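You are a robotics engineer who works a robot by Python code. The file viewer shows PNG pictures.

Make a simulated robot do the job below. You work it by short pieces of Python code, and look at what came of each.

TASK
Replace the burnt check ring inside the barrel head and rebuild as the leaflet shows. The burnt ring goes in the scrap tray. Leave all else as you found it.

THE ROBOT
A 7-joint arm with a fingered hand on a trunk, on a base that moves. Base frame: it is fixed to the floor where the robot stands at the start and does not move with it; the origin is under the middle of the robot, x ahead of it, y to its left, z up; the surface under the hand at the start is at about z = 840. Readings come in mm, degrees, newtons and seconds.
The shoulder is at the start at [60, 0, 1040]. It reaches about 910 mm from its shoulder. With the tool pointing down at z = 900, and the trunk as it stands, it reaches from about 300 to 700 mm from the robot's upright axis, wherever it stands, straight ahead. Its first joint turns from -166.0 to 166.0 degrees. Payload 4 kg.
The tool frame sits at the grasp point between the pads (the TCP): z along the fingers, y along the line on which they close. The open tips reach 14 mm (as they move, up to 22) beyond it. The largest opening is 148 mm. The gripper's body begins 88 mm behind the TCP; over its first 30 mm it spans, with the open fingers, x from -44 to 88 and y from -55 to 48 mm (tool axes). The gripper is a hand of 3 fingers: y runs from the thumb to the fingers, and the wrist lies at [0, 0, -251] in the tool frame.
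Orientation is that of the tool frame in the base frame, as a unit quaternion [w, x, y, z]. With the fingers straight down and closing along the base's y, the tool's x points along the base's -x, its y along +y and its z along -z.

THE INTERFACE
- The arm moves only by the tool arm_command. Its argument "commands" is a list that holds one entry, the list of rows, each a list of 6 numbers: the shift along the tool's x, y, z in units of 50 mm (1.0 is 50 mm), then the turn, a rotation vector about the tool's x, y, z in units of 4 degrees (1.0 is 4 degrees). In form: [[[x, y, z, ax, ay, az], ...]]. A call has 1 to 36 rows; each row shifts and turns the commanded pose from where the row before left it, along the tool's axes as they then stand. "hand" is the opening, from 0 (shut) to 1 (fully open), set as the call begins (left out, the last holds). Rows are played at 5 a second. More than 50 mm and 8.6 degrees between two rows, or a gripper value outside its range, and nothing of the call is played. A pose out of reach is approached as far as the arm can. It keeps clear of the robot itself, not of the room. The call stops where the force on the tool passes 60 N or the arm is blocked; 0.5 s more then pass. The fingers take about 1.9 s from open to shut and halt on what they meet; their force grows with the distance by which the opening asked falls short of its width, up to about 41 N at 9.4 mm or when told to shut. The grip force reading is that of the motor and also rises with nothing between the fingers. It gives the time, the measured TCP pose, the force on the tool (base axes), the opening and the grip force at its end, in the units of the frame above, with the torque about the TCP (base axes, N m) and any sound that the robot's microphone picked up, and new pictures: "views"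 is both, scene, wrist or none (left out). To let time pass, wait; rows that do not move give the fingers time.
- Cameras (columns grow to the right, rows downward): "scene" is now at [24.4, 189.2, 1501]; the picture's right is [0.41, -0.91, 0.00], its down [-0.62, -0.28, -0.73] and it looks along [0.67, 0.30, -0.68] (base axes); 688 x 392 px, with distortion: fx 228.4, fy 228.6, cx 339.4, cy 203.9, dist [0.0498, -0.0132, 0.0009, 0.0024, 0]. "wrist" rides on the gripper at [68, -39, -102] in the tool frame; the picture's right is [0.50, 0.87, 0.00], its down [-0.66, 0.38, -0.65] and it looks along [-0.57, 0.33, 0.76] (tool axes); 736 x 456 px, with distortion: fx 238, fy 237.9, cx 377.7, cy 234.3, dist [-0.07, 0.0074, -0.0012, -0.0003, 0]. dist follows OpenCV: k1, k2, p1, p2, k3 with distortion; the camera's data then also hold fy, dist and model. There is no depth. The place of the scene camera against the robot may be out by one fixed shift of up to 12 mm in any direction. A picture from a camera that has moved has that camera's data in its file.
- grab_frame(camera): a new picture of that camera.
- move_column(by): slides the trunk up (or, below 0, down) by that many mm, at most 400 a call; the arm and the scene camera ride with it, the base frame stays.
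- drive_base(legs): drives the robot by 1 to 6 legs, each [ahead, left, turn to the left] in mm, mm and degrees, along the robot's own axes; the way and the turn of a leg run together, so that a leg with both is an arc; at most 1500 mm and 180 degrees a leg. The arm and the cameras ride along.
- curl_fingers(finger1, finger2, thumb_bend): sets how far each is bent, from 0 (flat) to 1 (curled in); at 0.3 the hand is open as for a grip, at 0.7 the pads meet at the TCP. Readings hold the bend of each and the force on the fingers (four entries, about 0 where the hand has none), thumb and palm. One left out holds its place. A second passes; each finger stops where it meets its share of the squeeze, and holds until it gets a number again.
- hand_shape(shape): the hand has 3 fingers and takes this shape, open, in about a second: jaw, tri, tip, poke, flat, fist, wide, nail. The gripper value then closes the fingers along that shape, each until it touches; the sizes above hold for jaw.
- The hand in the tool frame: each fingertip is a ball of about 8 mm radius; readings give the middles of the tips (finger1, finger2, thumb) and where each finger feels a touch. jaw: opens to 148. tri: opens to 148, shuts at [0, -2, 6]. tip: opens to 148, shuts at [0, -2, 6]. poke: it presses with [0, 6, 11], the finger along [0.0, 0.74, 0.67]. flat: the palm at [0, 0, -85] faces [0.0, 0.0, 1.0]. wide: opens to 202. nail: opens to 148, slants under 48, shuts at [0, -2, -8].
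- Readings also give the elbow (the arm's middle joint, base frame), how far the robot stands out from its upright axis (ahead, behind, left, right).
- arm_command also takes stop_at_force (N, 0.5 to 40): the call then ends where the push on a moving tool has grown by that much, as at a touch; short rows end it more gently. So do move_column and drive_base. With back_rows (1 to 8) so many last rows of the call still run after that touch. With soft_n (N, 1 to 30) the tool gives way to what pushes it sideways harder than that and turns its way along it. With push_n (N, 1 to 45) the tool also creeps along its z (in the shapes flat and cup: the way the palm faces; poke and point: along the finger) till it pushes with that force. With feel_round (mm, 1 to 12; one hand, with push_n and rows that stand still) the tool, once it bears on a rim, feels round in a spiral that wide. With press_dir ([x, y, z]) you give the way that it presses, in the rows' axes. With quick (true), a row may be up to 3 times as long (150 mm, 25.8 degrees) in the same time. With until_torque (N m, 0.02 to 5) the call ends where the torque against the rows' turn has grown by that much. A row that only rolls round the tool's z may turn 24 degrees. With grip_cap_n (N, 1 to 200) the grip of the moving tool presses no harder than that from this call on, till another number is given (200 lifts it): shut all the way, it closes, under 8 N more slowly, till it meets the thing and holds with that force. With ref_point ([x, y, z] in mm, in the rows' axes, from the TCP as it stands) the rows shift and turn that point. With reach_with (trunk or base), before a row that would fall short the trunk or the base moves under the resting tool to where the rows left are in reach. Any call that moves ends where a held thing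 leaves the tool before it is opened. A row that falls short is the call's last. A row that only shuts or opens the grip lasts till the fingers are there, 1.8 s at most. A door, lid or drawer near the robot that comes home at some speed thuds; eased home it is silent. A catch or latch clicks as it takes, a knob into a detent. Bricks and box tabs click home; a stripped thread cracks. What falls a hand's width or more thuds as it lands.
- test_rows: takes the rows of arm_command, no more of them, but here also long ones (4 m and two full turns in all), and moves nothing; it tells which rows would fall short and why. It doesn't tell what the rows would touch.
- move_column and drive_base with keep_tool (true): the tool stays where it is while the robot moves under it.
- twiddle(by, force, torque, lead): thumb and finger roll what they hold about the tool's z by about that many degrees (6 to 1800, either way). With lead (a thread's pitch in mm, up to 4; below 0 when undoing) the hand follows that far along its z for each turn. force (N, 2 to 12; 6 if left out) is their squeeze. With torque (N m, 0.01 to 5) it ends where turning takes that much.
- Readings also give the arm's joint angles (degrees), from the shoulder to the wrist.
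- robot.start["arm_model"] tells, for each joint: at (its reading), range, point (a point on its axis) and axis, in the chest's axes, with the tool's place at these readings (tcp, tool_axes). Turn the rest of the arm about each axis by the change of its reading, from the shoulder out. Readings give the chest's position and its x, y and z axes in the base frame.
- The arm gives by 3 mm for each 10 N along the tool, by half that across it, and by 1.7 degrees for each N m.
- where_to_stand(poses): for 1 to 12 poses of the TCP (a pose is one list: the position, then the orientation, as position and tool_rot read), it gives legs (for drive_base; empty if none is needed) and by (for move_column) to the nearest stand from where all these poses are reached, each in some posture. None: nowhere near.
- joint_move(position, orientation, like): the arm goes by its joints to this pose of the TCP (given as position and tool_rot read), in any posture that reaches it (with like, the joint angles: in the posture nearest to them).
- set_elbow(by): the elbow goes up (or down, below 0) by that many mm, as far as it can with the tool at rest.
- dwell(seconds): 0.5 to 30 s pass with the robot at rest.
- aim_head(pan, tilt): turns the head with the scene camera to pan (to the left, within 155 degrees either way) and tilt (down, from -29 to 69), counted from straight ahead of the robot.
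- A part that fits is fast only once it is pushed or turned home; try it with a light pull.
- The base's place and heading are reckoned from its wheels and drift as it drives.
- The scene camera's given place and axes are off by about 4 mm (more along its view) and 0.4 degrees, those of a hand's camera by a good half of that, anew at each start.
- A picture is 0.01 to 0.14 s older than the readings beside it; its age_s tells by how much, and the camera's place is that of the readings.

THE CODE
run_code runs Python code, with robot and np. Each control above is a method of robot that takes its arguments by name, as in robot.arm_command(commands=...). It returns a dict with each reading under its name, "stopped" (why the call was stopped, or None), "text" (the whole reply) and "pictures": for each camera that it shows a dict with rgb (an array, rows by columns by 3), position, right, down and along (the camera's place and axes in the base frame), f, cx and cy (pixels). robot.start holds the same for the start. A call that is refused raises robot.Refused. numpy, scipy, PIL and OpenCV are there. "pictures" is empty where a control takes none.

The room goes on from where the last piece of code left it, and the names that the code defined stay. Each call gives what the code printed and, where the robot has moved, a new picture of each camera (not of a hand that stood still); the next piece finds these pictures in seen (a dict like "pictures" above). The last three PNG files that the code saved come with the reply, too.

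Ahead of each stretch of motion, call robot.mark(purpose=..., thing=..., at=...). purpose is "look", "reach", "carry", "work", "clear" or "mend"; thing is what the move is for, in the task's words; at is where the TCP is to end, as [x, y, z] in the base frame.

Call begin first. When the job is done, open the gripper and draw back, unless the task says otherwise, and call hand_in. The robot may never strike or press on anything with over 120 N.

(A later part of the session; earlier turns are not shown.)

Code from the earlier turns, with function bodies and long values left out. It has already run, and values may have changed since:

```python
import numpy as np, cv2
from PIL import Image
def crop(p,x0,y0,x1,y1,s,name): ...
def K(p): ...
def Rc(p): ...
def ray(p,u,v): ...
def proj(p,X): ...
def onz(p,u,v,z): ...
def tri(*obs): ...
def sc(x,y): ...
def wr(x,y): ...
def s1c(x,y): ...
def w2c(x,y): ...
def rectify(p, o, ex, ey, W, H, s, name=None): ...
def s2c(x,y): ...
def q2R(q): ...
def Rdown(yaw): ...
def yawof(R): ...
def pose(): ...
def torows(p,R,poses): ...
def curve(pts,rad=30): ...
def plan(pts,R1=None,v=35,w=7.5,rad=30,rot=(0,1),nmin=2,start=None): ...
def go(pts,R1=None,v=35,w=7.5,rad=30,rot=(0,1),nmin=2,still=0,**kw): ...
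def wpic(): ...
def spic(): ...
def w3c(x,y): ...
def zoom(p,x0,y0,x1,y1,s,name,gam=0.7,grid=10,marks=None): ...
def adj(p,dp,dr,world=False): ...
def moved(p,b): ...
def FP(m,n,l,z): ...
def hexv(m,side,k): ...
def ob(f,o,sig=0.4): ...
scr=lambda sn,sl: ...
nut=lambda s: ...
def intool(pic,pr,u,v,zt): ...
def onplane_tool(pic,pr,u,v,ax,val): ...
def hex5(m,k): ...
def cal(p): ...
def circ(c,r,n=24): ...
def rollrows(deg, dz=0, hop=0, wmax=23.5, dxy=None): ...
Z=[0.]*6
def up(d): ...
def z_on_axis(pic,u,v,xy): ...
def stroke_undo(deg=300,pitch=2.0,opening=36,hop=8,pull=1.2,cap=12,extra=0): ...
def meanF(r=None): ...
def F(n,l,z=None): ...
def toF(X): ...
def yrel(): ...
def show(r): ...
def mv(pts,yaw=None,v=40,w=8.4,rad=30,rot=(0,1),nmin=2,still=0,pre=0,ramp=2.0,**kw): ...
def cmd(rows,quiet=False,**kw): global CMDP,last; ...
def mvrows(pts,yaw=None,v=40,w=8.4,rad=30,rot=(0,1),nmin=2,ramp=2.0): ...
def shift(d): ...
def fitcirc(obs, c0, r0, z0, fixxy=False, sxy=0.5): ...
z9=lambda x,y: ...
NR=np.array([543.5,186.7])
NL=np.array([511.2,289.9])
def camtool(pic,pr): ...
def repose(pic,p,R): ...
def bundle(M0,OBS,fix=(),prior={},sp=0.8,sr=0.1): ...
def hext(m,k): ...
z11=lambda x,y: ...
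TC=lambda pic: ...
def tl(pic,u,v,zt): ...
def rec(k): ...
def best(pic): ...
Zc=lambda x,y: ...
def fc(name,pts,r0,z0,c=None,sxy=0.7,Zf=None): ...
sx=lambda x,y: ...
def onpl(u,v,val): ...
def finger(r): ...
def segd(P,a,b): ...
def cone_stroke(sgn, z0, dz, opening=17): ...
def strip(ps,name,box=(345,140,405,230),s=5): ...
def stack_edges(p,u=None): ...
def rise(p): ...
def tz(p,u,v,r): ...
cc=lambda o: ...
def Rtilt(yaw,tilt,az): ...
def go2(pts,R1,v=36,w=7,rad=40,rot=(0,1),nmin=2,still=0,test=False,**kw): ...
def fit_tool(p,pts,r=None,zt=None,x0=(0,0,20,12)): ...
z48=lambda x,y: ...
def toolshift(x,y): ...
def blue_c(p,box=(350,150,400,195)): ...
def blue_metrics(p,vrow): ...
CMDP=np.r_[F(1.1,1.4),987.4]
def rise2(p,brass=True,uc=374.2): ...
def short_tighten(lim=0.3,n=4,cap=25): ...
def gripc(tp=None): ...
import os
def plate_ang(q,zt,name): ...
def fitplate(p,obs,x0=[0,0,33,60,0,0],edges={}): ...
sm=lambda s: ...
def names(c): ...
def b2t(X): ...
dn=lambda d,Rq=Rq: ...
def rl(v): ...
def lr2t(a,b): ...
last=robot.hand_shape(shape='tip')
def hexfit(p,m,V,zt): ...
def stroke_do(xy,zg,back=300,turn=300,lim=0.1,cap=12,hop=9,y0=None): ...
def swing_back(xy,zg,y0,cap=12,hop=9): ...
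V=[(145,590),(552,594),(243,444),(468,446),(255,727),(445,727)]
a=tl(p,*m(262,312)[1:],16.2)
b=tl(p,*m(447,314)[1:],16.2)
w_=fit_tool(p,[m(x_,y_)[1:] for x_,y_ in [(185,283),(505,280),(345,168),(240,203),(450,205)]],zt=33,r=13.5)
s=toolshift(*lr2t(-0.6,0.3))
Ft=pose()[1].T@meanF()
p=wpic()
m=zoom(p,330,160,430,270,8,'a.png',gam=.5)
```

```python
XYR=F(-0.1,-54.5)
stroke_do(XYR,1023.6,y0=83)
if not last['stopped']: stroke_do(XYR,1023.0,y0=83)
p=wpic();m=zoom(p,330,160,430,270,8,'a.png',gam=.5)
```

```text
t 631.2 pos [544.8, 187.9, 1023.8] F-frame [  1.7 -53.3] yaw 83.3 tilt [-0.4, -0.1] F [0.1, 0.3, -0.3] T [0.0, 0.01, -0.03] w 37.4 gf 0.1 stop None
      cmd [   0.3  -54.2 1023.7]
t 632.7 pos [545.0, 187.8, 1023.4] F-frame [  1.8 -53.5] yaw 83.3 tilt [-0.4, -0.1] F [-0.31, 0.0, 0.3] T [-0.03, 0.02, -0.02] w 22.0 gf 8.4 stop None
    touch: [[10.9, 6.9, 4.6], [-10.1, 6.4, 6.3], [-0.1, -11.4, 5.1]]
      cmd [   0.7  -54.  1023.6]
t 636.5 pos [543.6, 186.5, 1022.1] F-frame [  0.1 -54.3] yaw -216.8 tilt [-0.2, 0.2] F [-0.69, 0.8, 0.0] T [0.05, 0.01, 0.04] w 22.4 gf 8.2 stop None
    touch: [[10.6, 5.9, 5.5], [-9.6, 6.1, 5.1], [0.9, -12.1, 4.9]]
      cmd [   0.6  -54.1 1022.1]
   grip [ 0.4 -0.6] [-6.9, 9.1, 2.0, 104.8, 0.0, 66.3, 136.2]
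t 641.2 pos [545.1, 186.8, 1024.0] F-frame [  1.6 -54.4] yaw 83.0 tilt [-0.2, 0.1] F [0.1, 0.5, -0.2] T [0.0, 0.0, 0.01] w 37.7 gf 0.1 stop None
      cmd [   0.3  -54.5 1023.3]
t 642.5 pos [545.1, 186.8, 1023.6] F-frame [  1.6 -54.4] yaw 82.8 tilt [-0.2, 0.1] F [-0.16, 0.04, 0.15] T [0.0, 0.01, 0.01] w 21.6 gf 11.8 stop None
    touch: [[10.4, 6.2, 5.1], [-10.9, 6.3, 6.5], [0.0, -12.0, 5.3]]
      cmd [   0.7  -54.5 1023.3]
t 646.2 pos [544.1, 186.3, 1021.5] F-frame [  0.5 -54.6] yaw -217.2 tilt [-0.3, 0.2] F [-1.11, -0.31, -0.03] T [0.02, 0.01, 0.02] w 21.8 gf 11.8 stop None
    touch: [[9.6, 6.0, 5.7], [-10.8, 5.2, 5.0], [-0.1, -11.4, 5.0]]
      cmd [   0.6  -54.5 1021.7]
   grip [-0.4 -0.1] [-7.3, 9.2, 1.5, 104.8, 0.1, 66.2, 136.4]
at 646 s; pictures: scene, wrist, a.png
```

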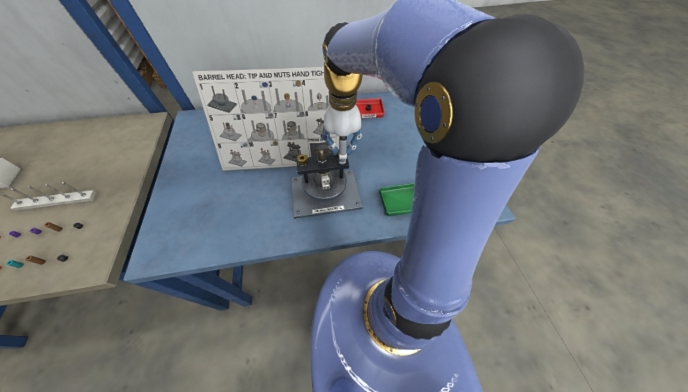

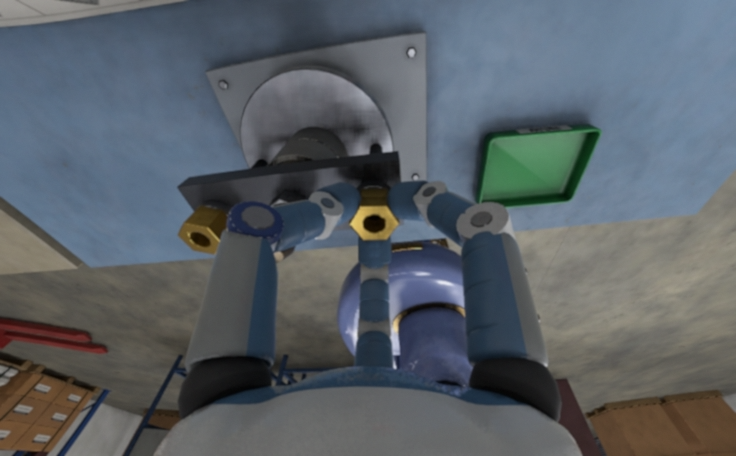

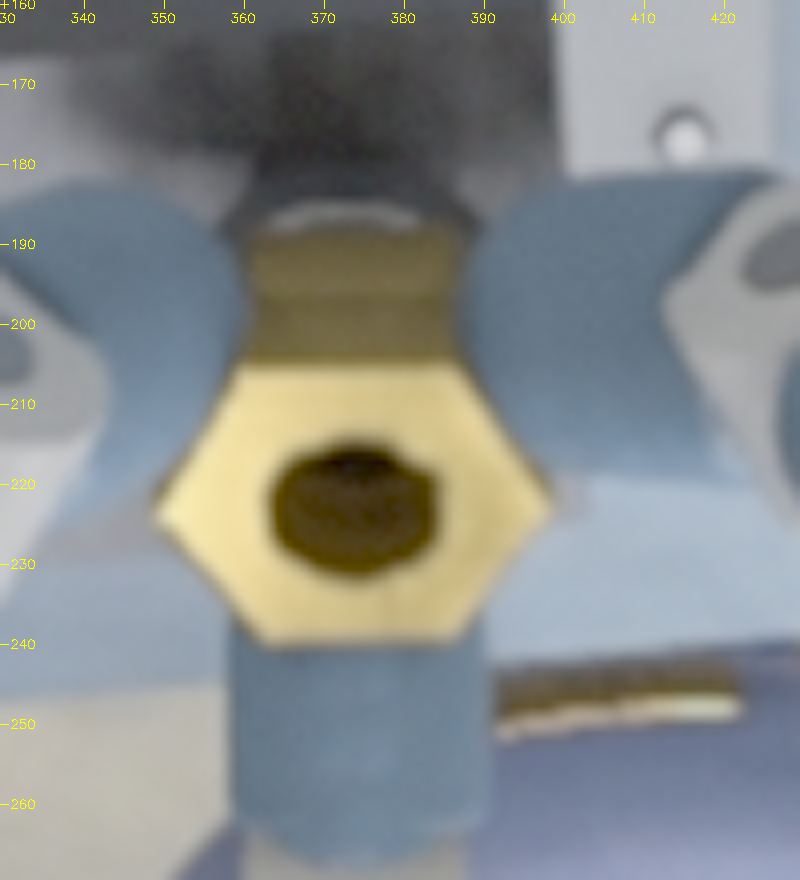

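```python
swing_back(F(0.1,-54.5),1022.3,82.8,cap=22)
r=cmd(rollrows(-310,dz=-1.3,wmax=12)+[Z],until_torque=0.12)
print(last['fingertips'],last['joint angles'])
p=wpic();m=zoom(p,330,160,430,270,8,'a.png',gam=.5)
```

```text
t 652.3 pos [545.1, 186.9, 1021.9] F-frame [  1.7 -54.4] yaw 82.7 tilt [-0.1, -0.2] F [0.89, -0.41, -0.05] T [-0.05, -0.04, 0.0] w 17.1 gf 15.3 stop None
    touch: [[10.3, 6.4, 6.6], [-10.1, 5.5, 6.4], [0.1, -11.6, 5.7]]
      cmd [   0.6  -54.2 1022.4]
t 657.5 pos [542.2, 186.4, 1021.2] F-frame [ -1.3 -54. ] yaw -167.6 tilt [-0.2, 0.3] F [0.6, 0.0, 0.4] T [0.08, -0.03, 0.07] w 17.2 gf 21.8 stop stopped in row 24: the torque grew by the amount asked; the commanded pose is now the measured one
    touch: [[11.9, 5.6, 5.9], [-10.1, 6.2, 4.4], [0.5, -12.0, 5.9]]
    stopped in row 24: the torque grew by the amount asked; the commanded pose is now the measured one
      cmd [   0.6  -54.2 1021.2]
[[15.5, 7.9, 5.1], [-13.8, 9.3, 4.8], [-0.2, -16.4, 6.2]] [-3.9, 8.9, 5.4, 105.2, -0.6, 65.9, 87.6]
at 658 s; pictures: scene, wrist, a.png
```

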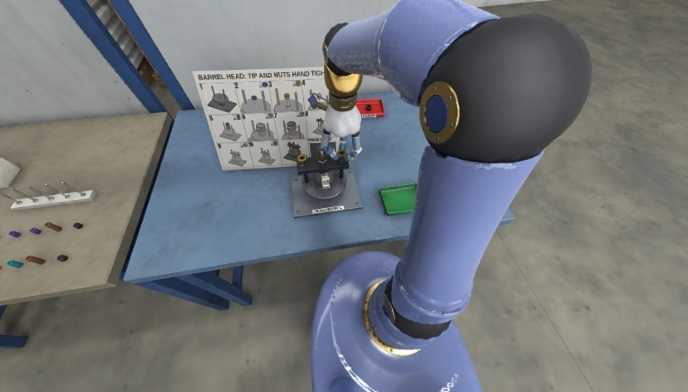

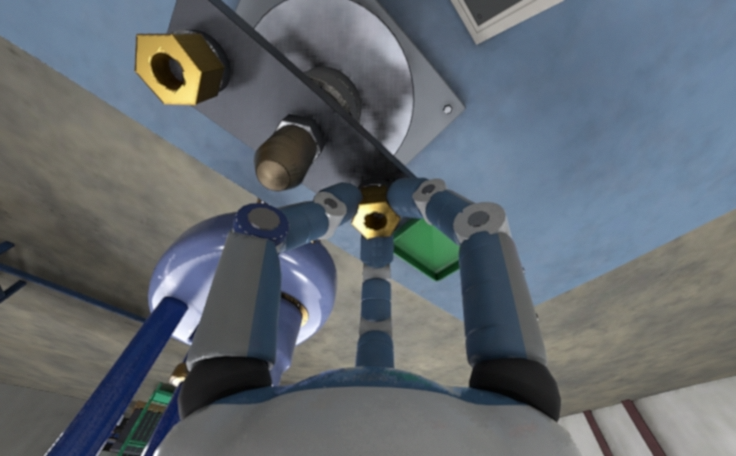

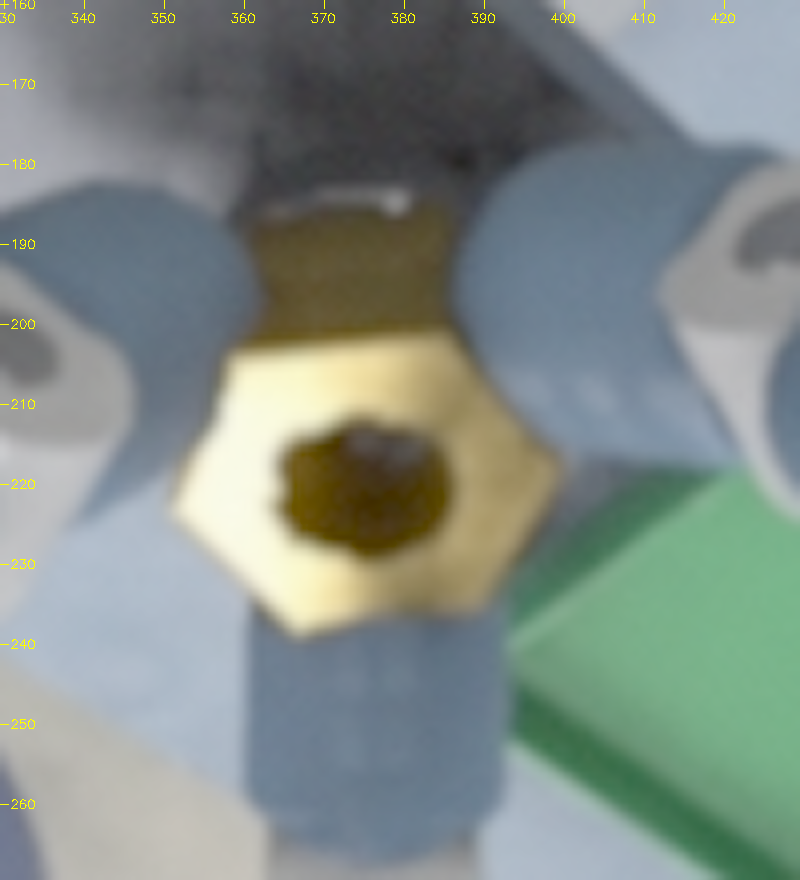

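```python
tp=[p]
for i in range(4):
    r=cmd([[0,0,0,0,0,2.6/4]]*2+[Z],until_torque=0.3,hand=0,grip_cap_n=26)
    tp.append(wpic())
    if last['stopped'] or abs(last['torque'][2])>0.26: break
print(last['fingertips'])
ims=[q_['rgb'][170:260,330:430] for q_ in tp];Image.fromarray(cv2.resize(np.hstack(ims),None,fx=4,fy=4,interpolation=cv2.INTER_CUBIC)).save('a.png')
```

```text
t 658.6 pos [542.1, 186.5, 1021.1] F-frame [ -1.3 -53.8] yaw -172.7 tilt [-0.2, 0.4] F [-3.3, -1.2, -0.5] T [0.04, -0.03, 0.28] w 17.3 gf 26.1 stop None
    touch: [[11.4, 6.4, 6.0], [-8.2, 6.8, 5.1], [0.5, -11.5, 5.7]]
      cmd [   0.6  -54.2 1021.2]
[[15.8, 6.5, 5.7], [-12.9, 10.7, 5.2], [-0.2, -16.4, 6.2]]
at 659 s; pictures: scene, wrist, a.png
```

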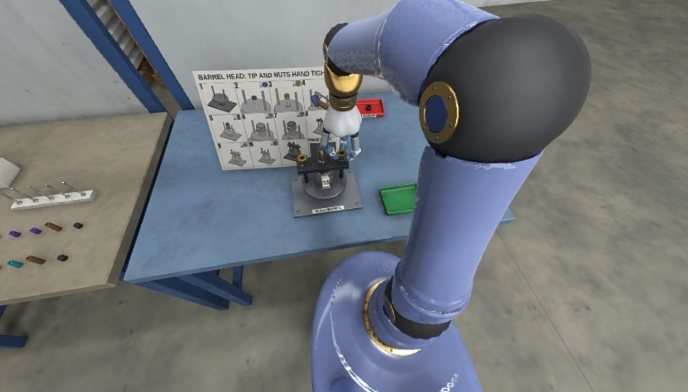

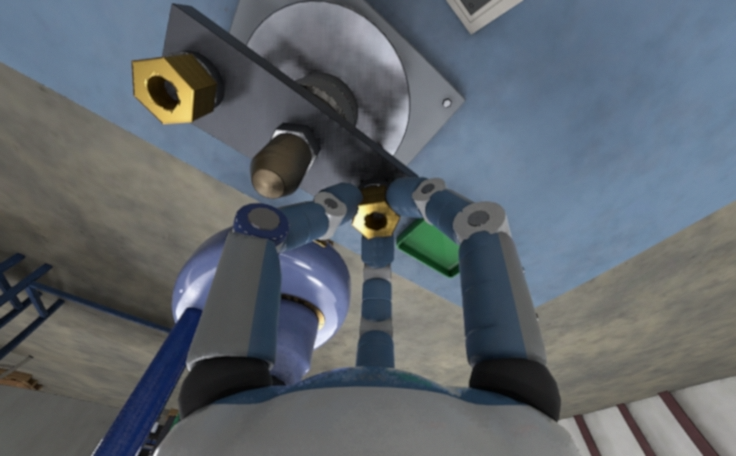

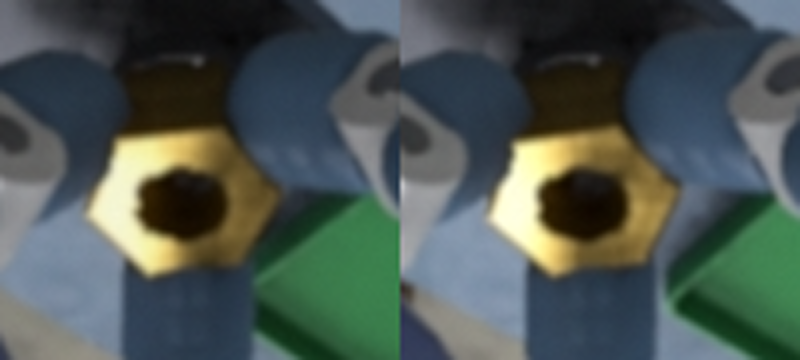

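```python
m1=zoom(tp[0],340,190,410,250,10,'a.png',gam=.6);m2=zoom(tp[1],340,190,410,250,10,'b.png',gam=.6)
Image.fromarray(np.hstack([np.array(Image.open('a.png')),np.array(Image.open('b.png'))])).save('c.png');os.remove('a.png');os.remove('b.png')
print(last['text'])
```

```text
time_s: 658.6
position: [542.1, 186.5, 1021.1]
tool_rot: [-0.004, 0.977, 0.213, -0.001]
wrist_force: [-3.3, -1.2, -0.5]
torque: [0.04, -0.03, 0.28]
width: 17.3
gripper_force: 26.1
shape: tip
bend: [0.65, 0.66, 0.66]
finger forces: [25.7, 23.8, 0.0, 0.1, 28.0, 0.0]
fingertips: [[15.8, 6.5, 5.7], [-12.9, 10.7, 5.2], [-0.2, -16.4, 6.2]]
touch: [[11.4, 6.4, 6.0], [-8.2, 6.8, 5.1], [0.5, -11.5, 5.7]]
joint angles: [-4.2, 8.9, 4.9, 105.2, -0.4, 65.9, 92.4]
elbow: [265.5, 43.3, 1368.5]
joints allow a turn about the tool's z of: [80.0, -270.0]
trunk travel left (down, up): [-479.0, 111.0]
robot x, y, heading: [129.9, -15.8, 17.9]
stands out: [543.0, 343.0, 325.0, 292.0]
chest position: [130.2, -11.9, 1044.0]
chest axes: [[0.9519, 0.3063, 0.0001], [-0.3063, 0.9519, -0.0001], [-0.0001, 0.0, 1.0]]
head pan, tilt: [-10.0, 58.0]
at 659 s; pictures: c.png
```

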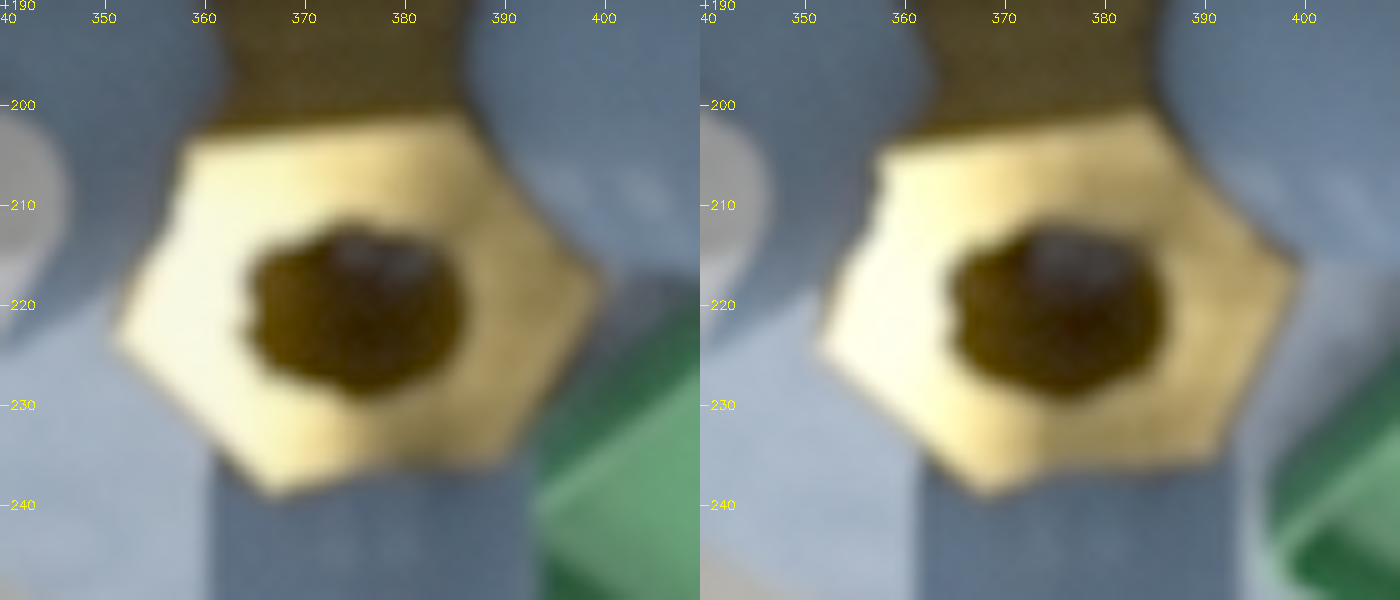

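```python
RYAW=yrel()
robot.mark(purpose='clear',thing='right nut',at=[float(v) for v in np.r_[NR,1065]])
r=cmd([[0,0,-0.01,0,0,-5/4],up(4),up(9)],hand=26.5/148)
robot.mark(purpose='reach',thing='left nut',at=[float(v) for v in np.r_[NL,1022]])
c=toF(CMDP)
r=mv([F(c[0],c[1],1072),F(0.5,53.9,1072),F(0.5,53.9,1044)],yaw=-51.5,v=20,rad=15,rot=(0.0,0.95),still=1,hand=34/148)
p=wpic();m=zoom(p,330,160,430,270,8,'a.png',gam=.5)
```

```text
t 659.7 pos [542.8, 187.0, 1035.7] F-frame [ -0.5 -53.6] yaw -168.2 tilt [-0.1, 0.4] F [0.0, 0.1, -0.3] T [0.01, -0.01, 0.0] w 27.0 gf 0.1 stop None
      cmd [   0.4  -54.1 1034.9]
t 663.4 pos [510.5, 289.1, 1044.0] F-frame [-1.  53.5] yaw -51.4 tilt [-0.2, -0.4] F [-0.1, 0.4, -0.8] T [-0.01, 0.0, -0.01] w 34.0 gf 0.1 stop None
      cmd [   0.1   53.8 1044. ]
at 663 s; pictures: scene, wrist, a.png
```

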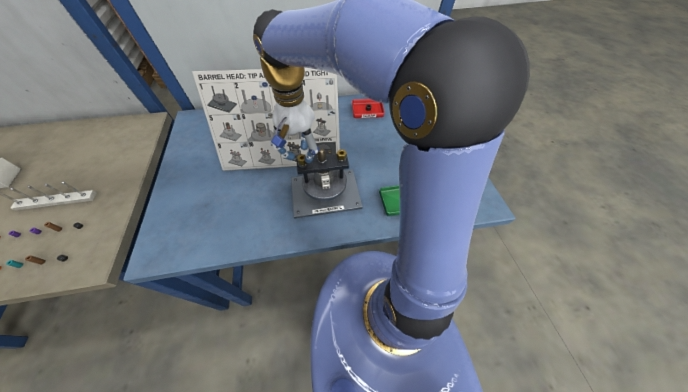

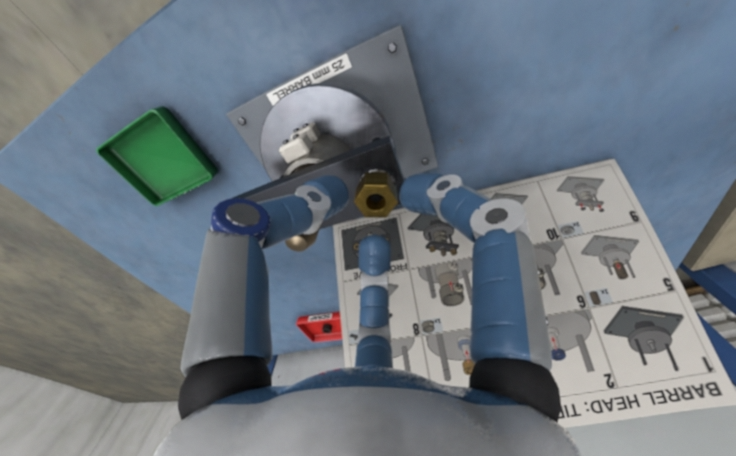

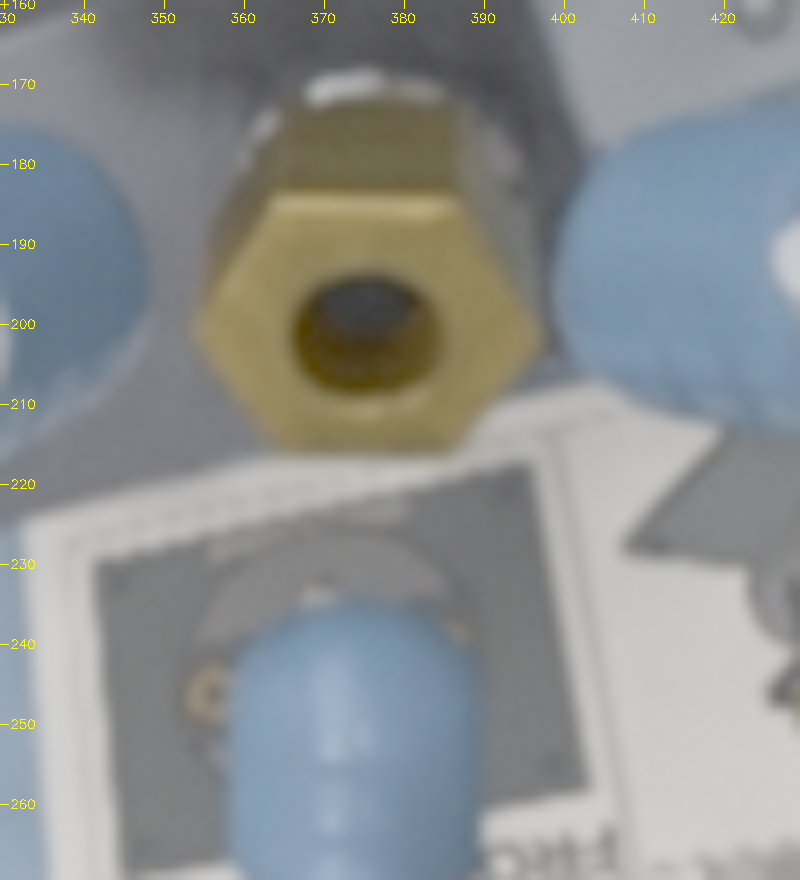

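```python
c_,r_h,a_h=hexfit(p,m,[(192,330),(547,336),(272,191),(456,196),(280,456),(452,456)],1044-1021.6);print(rl(c_),r_h*.866,a_h)
assert np.linalg.norm(c_)<3 and abs(a_h)<5
t=CMDP[:2]+toolshift(*c_)
r=mv([np.r_[t,1034],np.r_[t,1022.2]],yaw=-51.4-a_h,v=9,rad=3,quiet=True)
r=cmd([Z,Z],hand=0,grip_cap_n=22)
assert 16<last['width']<24.5
robot.mark(purpose='work',thing='left nut (tighten)',at=[float(v) for v in np.r_[CMDP[:2],1021.6]])
r=cmd(rollrows(-150,dz=-0.6,wmax=8)+[Z],until_torque=0.12)
print(last['fingertips'],last['joint angles'])
p=wpic();m=zoom(p,330,160,430,270,8,'a.png',gam=.5)
```

```text
[-0.1 -0.7] 12.125200456213493 0.48968996191406317
t 666.7 pos [510.6, 288.5, 1021.3] F-frame [-1.1 52.9] yaw -51.7 tilt [0.0, 0.0] F [-0.44, -0.45, 0.17] T [-0.02, -0.02, 0.01] w 21.0 gf 22.3 stop None
    touch: [[10.8, 6.5, 4.9], [-11.0, 6.2, 4.9], [-0.2, -10.8, 4.5]]
      cmd [  -0.    53.  1022.2]
t 668.0 pos [511.7, 287.9, 1020.1] F-frame [-0.2 52. ] yaw -66.6 tilt [0.2, 0.1] F [2.4, -1.2, 0.3] T [0.02, 0.02, 0.13] w 20.5 gf 21.9 stop stopped in row 4: the torque grew by the amount asked; the commanded pose is now the measured one
    touch: [[12.9, 5.2, 4.7], [-8.8, 8.5, 5.3], [0.7, -10.6, 5.3]]
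    stopped in row 4: the torque grew by the amount asked; the commanded pose is now the measured one
      cmd [  -0.    53.  1021.6]
[[17.0, 7.1, 5.0], [-13.5, 11.4, 5.0], [-0.4, -16.1, 4.2]] [-8.0, 14.3, 18.0, 98.8, -4.7, 67.5, 4.4]
at 668 s; pictures: scene, wrist, a.png
```

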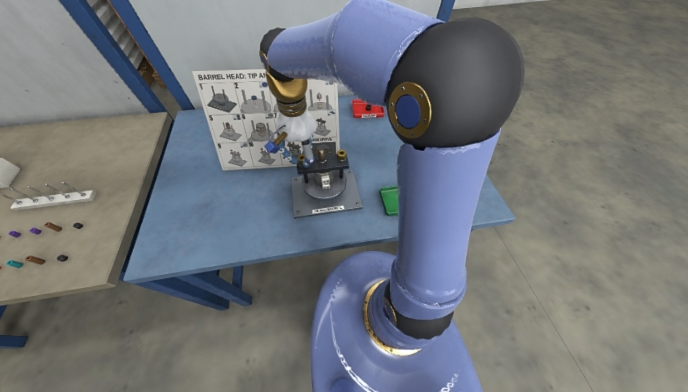

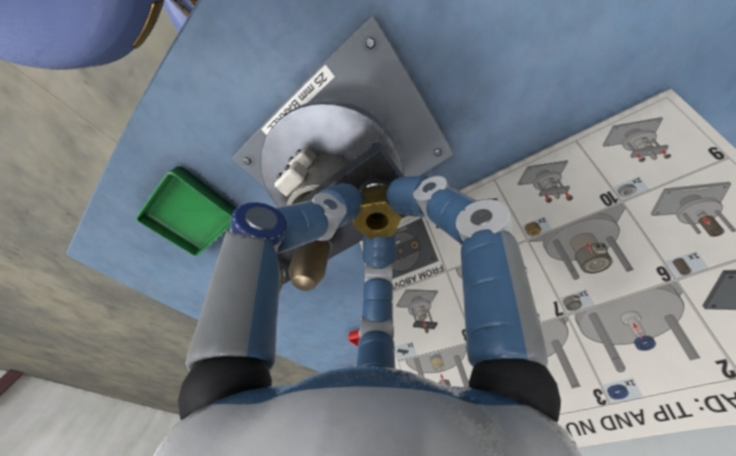

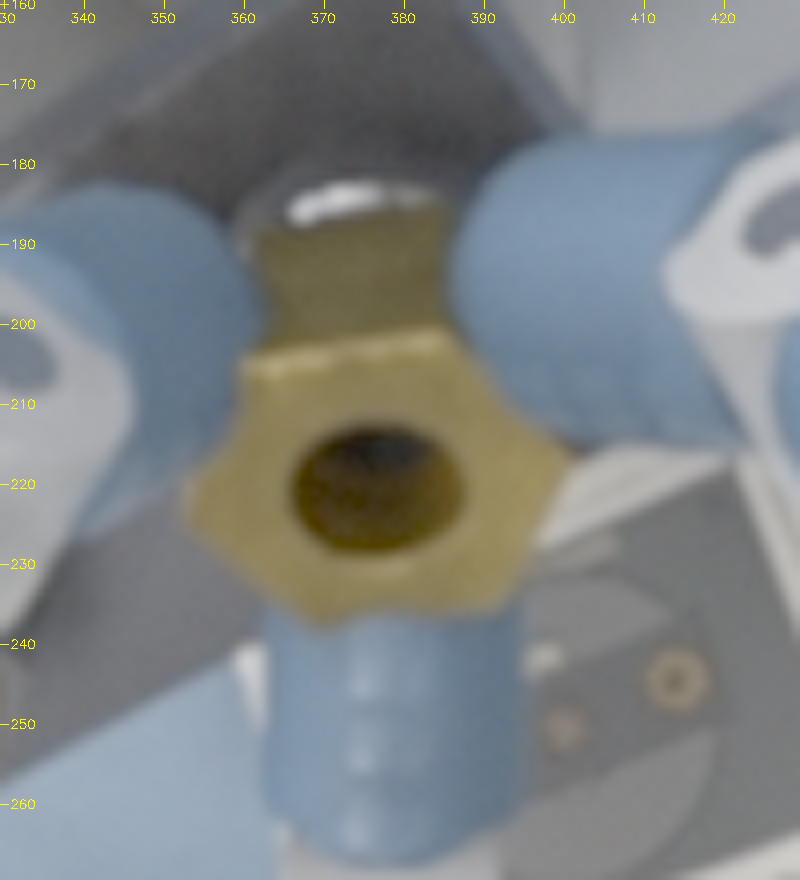

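```python
tp=[p]
for i in range(4):
    r=cmd([[0,0,0,0,0,2.4/4]]*2+[Z],until_torque=0.25,hand=0,grip_cap_n=26)
    tp.append(wpic())
    if last['stopped'] or abs(last['torque'][2])>0.265: break
print(last['fingertips'])
ims=[q_['rgb'][185:255,340:415] for q_ in tp];Image.fromarray((255*(cv2.resize(np.hstack(ims),None,fx=6,fy=6,interpolation=cv2.INTER_CUBIC)/255)**.6).astype(np.uint8)).save('a.png')
```

```text
t 668.6 pos [511.6, 287.8, 1020.0] F-frame [-0.3 51.9] yaw -70.9 tilt [0.2, 0.2] F [1.4, -1.7, -0.6] T [-0.01, 0.01, 0.27] w 20.5 gf 25.7 stop None
    touch: [[12.6, 4.7, 4.8], [-9.3, 8.3, 5.2], [0.9, -10.8, 4.7]]
      cmd [  -0.    53.  1021.6]
[[17.0, 7.1, 5.0], [-13.5, 11.4, 5.0], [-0.4, -16.1, 4.2]]
at 669 s; pictures: scene, wrist, a.png
```

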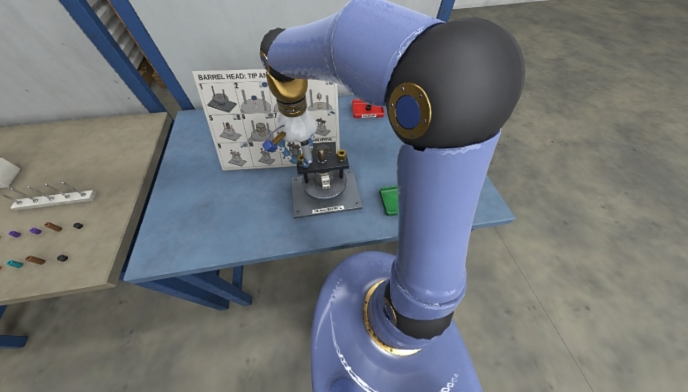

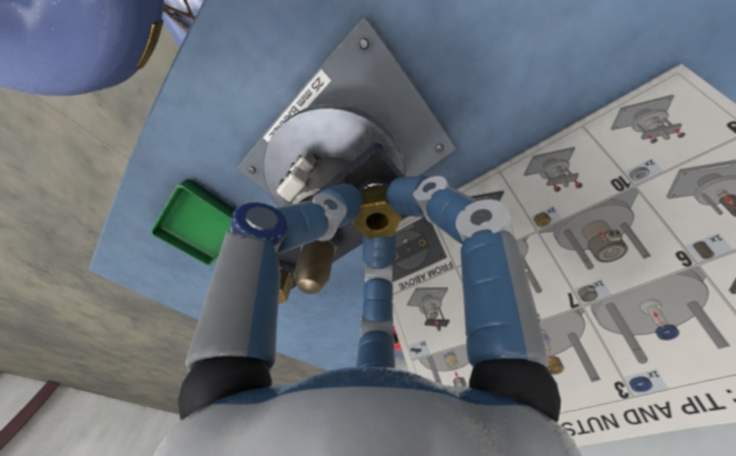

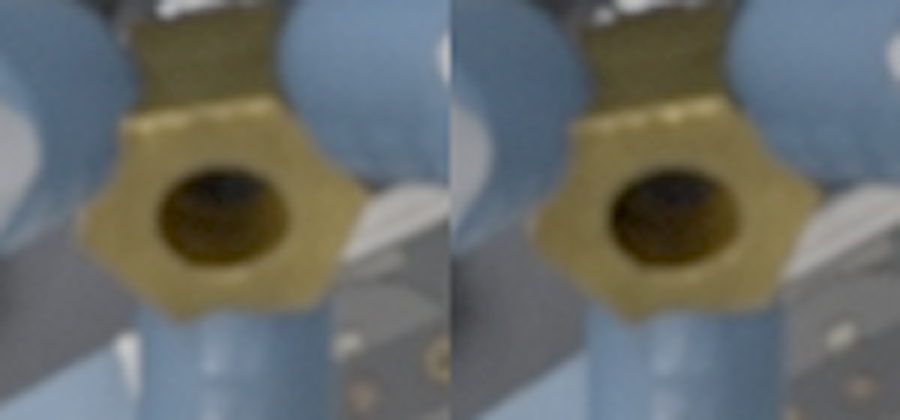

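```python
tq=[]
for i in range(3):
    last=robot.dwell(seconds=0.5);tq.append(last['torque'][2])
print(tq,last['fingertips'])
```

```text
[0.21, 0.23, 0.25] [[16.1, 9.1, 4.4], [-13.7, 9.2, 4.9], [-0.2, -15.1, 4.6]]
at 670 s; pictures: scene, wrist
```

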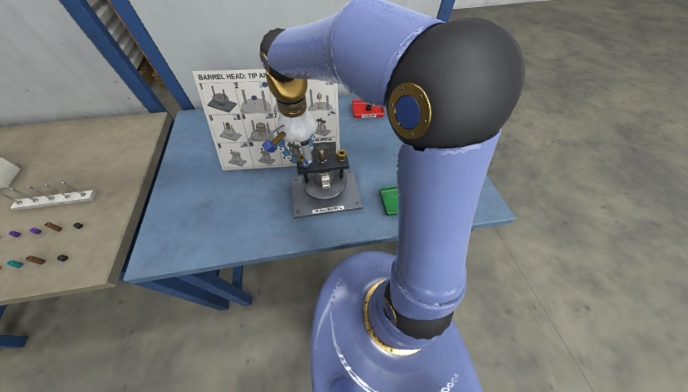

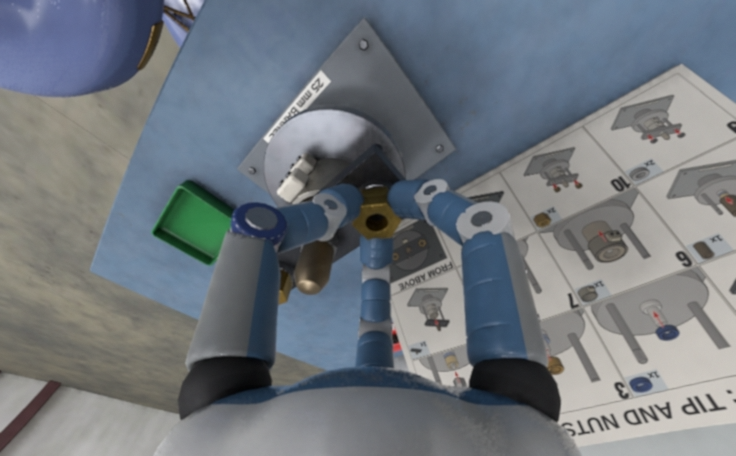

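```python
tp.append(wpic())
ms_=[zoom(q_,340,185,412,250,7,f'a{i}.png',gam=.55) for i,q_ in enumerate(tp)]
Image.fromarray(np.hstack([np.array(Image.open(f'a{i}.png')) for i in range(len(tp))])).save('c.png')
for i in range(len(tp)): os.remove(f'a{i}.png')
print(last['text'])
```

```text
time_s: 670.1
position: [510.2, 288.5, 1021.4]
tool_rot: [0.0, 0.449, 0.893, 0.003]
wrist_force: [1.8, 0.7, 0.6]
mean force: [1.54, 0.82, 0.73]
torque: [0.02, -0.01, 0.25]
width: 21.4
gripper_force: 25.8
shape: tip
bend: [0.65, 0.66, 0.65]
finger forces: [24.3, 26.4, 0.0, 0.0, 23.7, 0.0]
fingertips: [[16.1, 9.1, 4.4], [-13.7, 9.2, 4.9], [-0.2, -15.1, 4.6]]
touch: [[11.3, 6.1, 5.5], [-10.4, 7.0, 5.2], [0.5, -11.2, 5.0]]
joint angles: [-8.4, 14.2, 17.4, 99.0, -4.5, 67.3, 8.5]
elbow: [289.4, 68.2, 1361.0]
trunk travel left (down, up): [-479.0, 111.0]
robot x, y, heading: [129.9, -15.8, 17.9]
stands out: [506.0, 342.0, 326.0, 292.0]
chest position: [130.6, -11.7, 1044.1]
chest axes: [[0.9519, 0.3064, -0.0002], [-0.3064, 0.9519, -0.0002], [0.0002, 0.0002, 1.0]]
head pan, tilt: [-10.0, 58.0]
at 670 s; pictures: c.png
```

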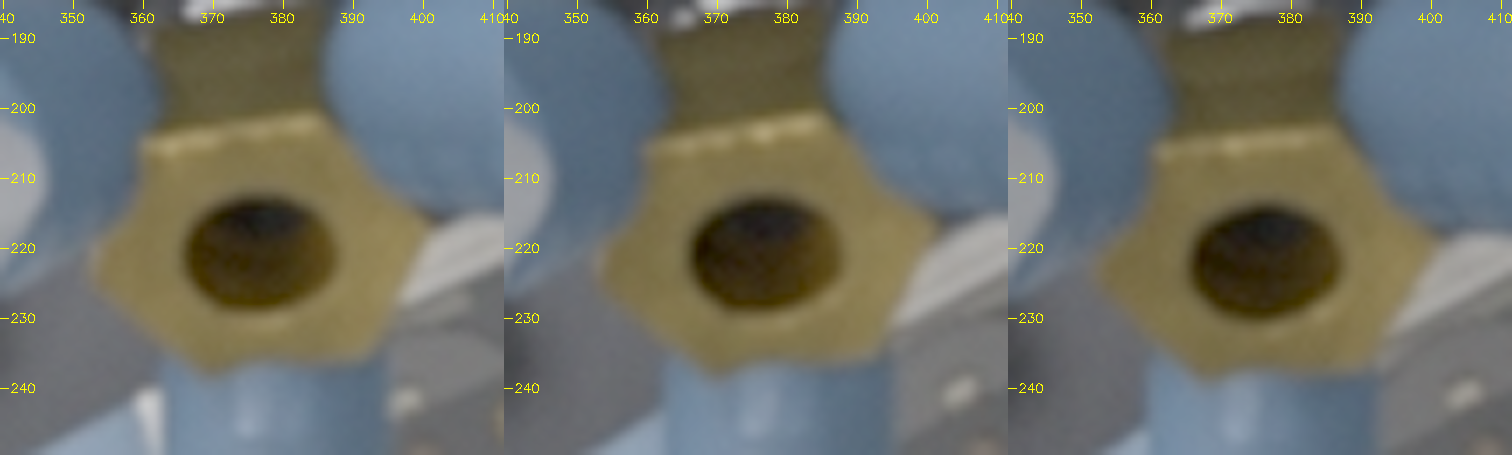

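```python
def edgeang(q_):
    # angle of the nut's near top edge (bright chamfer) in the picture
    g=q_['rgb'].astype(float);g=g[...,0]+g[...,1]-1.2*g[...,2];us=np.arange(364,383);vs=[]
    g=cv2.GaussianBlur(g,(0,0),0.6)
    for u in us:
        d=g[197:211,u]-g[195:209,u];i=int(np.clip(d.argmax(),1,len(d)-2));a,b,c=d[i-1:i+2]
        vs.append(196+i+0.5*(a-c)/(a-2*b+c))
    k=np.polyfit(us,vs,1);return np.degrees(np.arctan(k[0]/0.8))
print([round(edgeang(q_),1) for q_ in tp])
log=[]
for i in range(4):
    r=cmd([[0,0,0,0,0,2.6/4]]*2+[Z,Z,Z],until_torque=0.25,quiet=True)
    q_=wpic();tp.append(q_);a_=edgeang(q_)
    log.append((round(yrel(),1),round(a_,1),round(yrel()-a_,1),last['torque'][2],last['stopped']));print(log[-1])
    if last['stopped'] or abs(last['torque'][2])>0.35: break
ims=[q_['rgb'][185:255,340:415] for q_ in tp[2:]];Image.fromarray((255*(cv2.resize(np.hstack(ims),None,fx=4,fy=4,interpolation=cv2.INTER_CUBIC)/255)**.6).astype(np.uint8)).save('a.png')
```

```text
[np.float64(-11.3), np.float64(-12.2), np.float64(-6.6)]
(np.float64(-76.1), np.float64(-7.3), np.float64(-68.8), 0.3, None)
(np.float64(-81.2), np.float64(-7.1), np.float64(-74.1), 0.36, None)
at 673 s; pictures: scene, wrist, a.png
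```

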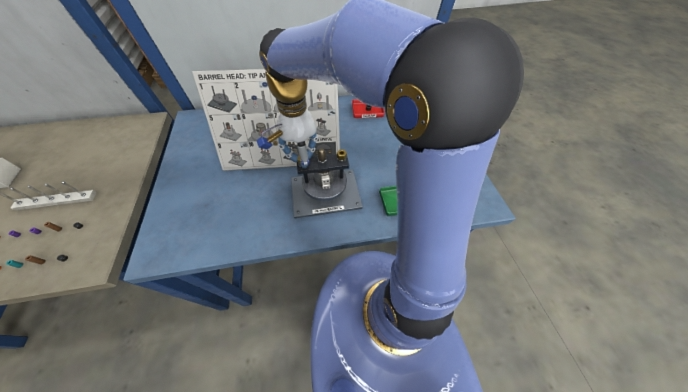

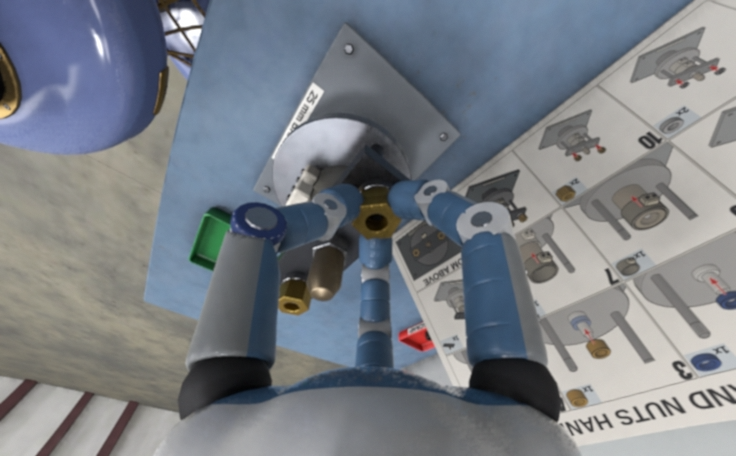

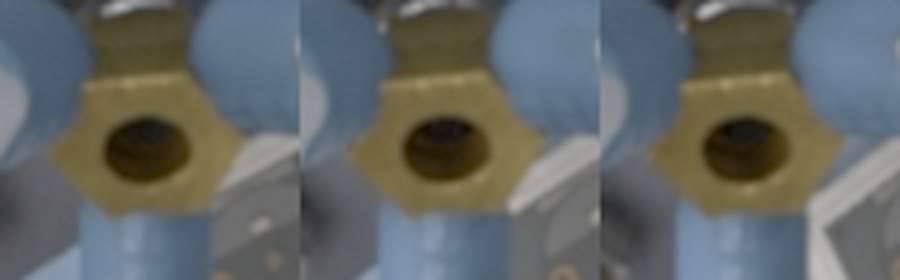

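```python
robot.mark(purpose='clear',thing='left nut',at=[float(v) for v in np.r_[NL,1065]])
r=cmd([[0,0,-0.01,0,0,-3/4],up(4),up(9)],hand=28/148,quiet=True)
robot.mark(purpose='reach',thing='right nut',at=[float(v) for v in np.r_[NR,1022]])
c=toF(CMDP)
r=mv([F(c[0],c[1],1072),F(0.3,-54.3,1072),F(0.3,-54.3,1044)],yaw=-101,v=22,rad=15,rot=(0.1,0.9),still=1,hand=34/148)
p=wpic();m=zoom(p,330,160,430,270,8,'a.png',gam=.5)
```

```text
t 677.2 pos [544.1, 186.8, 1041.9] F-frame [  0.7 -54.2] yaw -100.8 tilt [0.1, 0.1] F [1.0, 0.1, -0.9] T [0.01, 0.02, -0.01] w 34.2 gf 0.0 stop None
      cmd [   0.4  -54.3 1043.5]
at 677 s; pictures: scene, wrist, a.png
```

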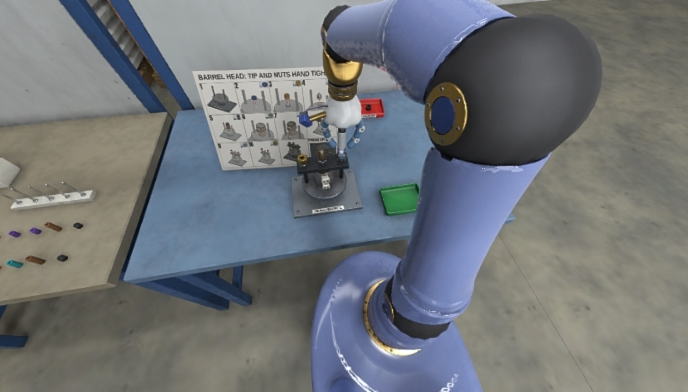

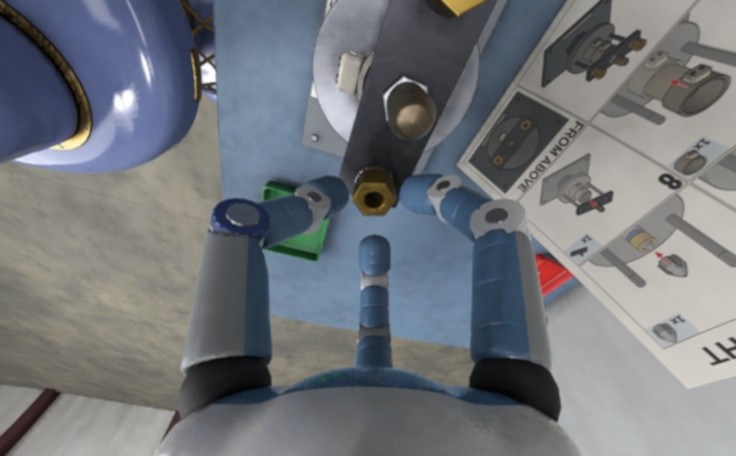

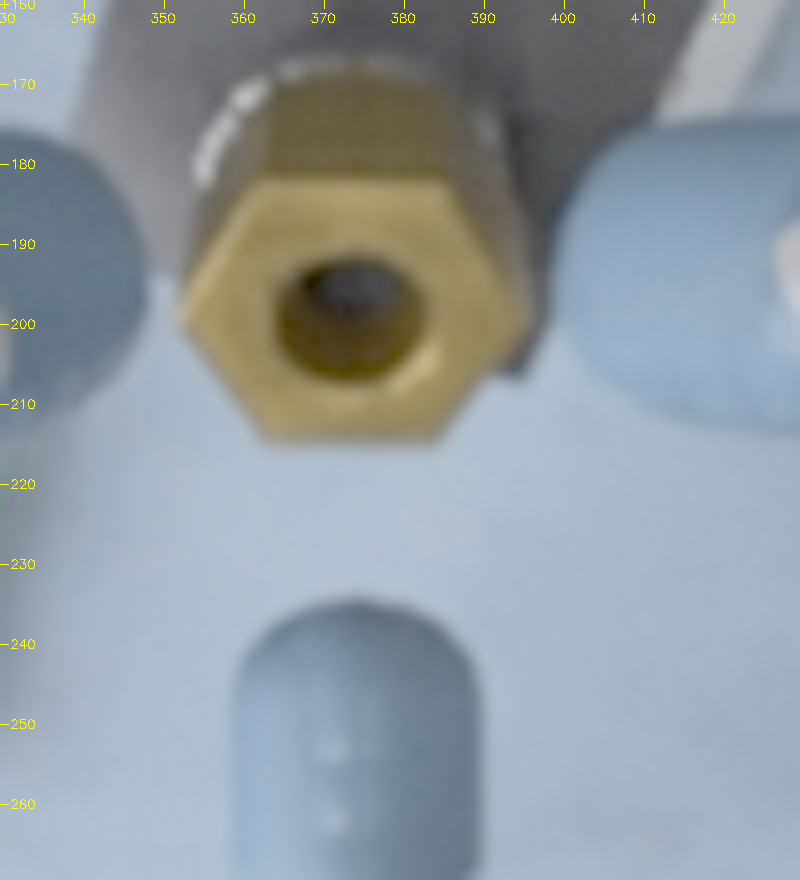

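```python
c_,r_h,a_h=hexfit(p,m,[(177,318),(534,321),(257,178),(445,180),(265,444),(438,446)],1043-1021.4);print(rl(c_),r_h*.866,a_h)
assert np.linalg.norm(c_)<3 and abs(a_h)<5
t=CMDP[:2]+toolshift(*c_)
r=mv([np.r_[t,1034],np.r_[t,1021.3]],yaw=-100.8-a_h,v=9,rad=3,quiet=True)
r=cmd([Z,Z],hand=0,grip_cap_n=26)
assert 16<last['width']<24.5
robot.mark(purpose='work',thing='right nut (tighten)',at=[float(v) for v in CMDP])
tp=[wpic()];print(round(yrel(),1),round(edgeang(tp[0]),1))
for i,st in enumerate((6,2.6,2.6,2.6,2.6,2.6)):
    r=cmd([[0,0,0,0,0,st/4]]*2+[Z,Z,Z],until_torque=0.4,quiet=True)
    q_=wpic();tp.append(q_);a_=edgeang(q_)
    print(round(yrel(),1),round(a_,1),round(yrel()-a_,1),last['torque'],last['stopped'])
    if last['stopped'] or abs(last['torque'][2])>0.34: break
ims=[q_['rgb'][185:255,340:415] for q_ in tp];Image.fromarray((255*(cv2.resize(np.hstack(ims),None,fx=3,fy=3,interpolation=cv2.INTER_CUBIC)/255)**.6).astype(np.uint8)).save('a.png')
```

```text
[-1.2  1. ] 12.086552842593465 0.5518545522705759
t 679.8 pos [543.4, 186.4, 1020.6] F-frame [ -0.1 -54.3] yaw -101.3 tilt [-0.1, -0.1] F [-0.44, -0.18, -0.01] T [0.0, 0.02, 0.01] w 20.3 gf 18.1 stop None
    touch: [[9.2, 5.7, 5.6], [-10.9, 7.5, 5.5], [0.3, -11.2, 5.0]]
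      cmd [  -0.6  -54.  1021. ]
-101.3 0.3
-112.9 -11.6 -101.3 [0.04, 0.02, 0.19] None
-118.0 -14.1 -104.0 [0.03, 0.01, 0.46] None
at 683 s; pictures: scene, wrist, a.png
```

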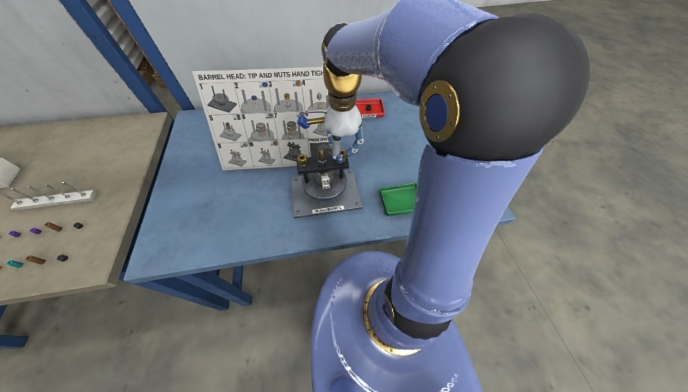

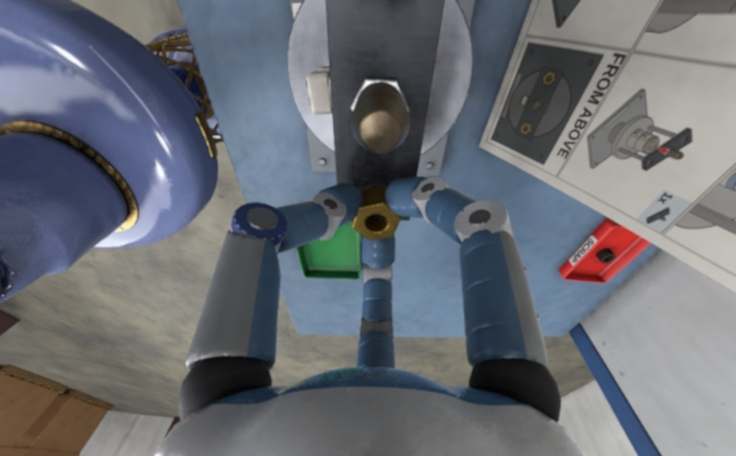

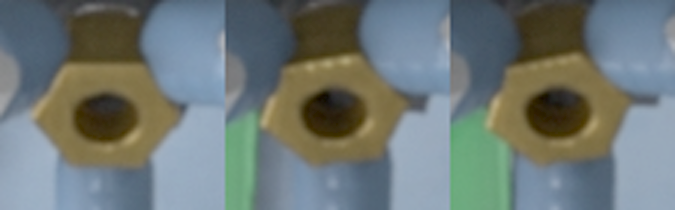

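```python
print(last['text'])
last=robot.dwell(seconds=1.0);q_=wpic();a_=edgeang(q_)
print(round(yrel(),1),round(a_,1),round(yrel()-a_,1),last['torque'],last['fingertips'])
```

```text
time_s: 683.2
position: [543.3, 185.0, 1019.9]
tool_rot: [0.0, 0.77, 0.638, -0.003]
wrist_force: [-1.9, -1.8, -0.1]
mean force: [-2.68, -1.69, -0.15]
torque: [0.03, 0.01, 0.46]
width: 19.9
gripper_force: 26.1
shape: tip
bend: [0.65, 0.66, 0.65]
finger forces: [25.8, 24.6, 0.0, 0.0, 28.6, 0.0]
fingertips: [[15.9, 6.4, 5.2], [-13.2, 10.1, 5.1], [-0.6, -15.4, 4.6]]
touch: [[12.6, 5.0, 5.0], [-10.0, 6.7, 4.6], [1.0, -11.7, 4.3]]
joint angles: [-2.7, 9.3, 6.9, 105.0, -1.3, 66.2, 38.5]
elbow: [269.5, 44.4, 1372.7]
joints allow a turn about the tool's z of: [130.0, -220.0]
trunk travel left (down, up): [-479.0, 111.0]
robot x, y, heading: [129.9, -15.8, 17.9]
stands out: [509.0, 342.0, 325.0, 292.0]
chest position: [130.3, -11.9, 1044.1]
chest axes: [[0.9519, 0.3063, 0.0001], [-0.3063, 0.9519, -0.0001], [-0.0001, 0.0, 1.0]]
head pan, tilt: [-10.0, 58.0]
-117.9 -12.2 -105.6 [-0.01, 0.03, 0.5] [[16.8, 7.0, 4.4], [-14.5, 9.7, 5.3], [-0.6, -15.4, 4.6]]
at 684 s; pictures: scene, wrist
```

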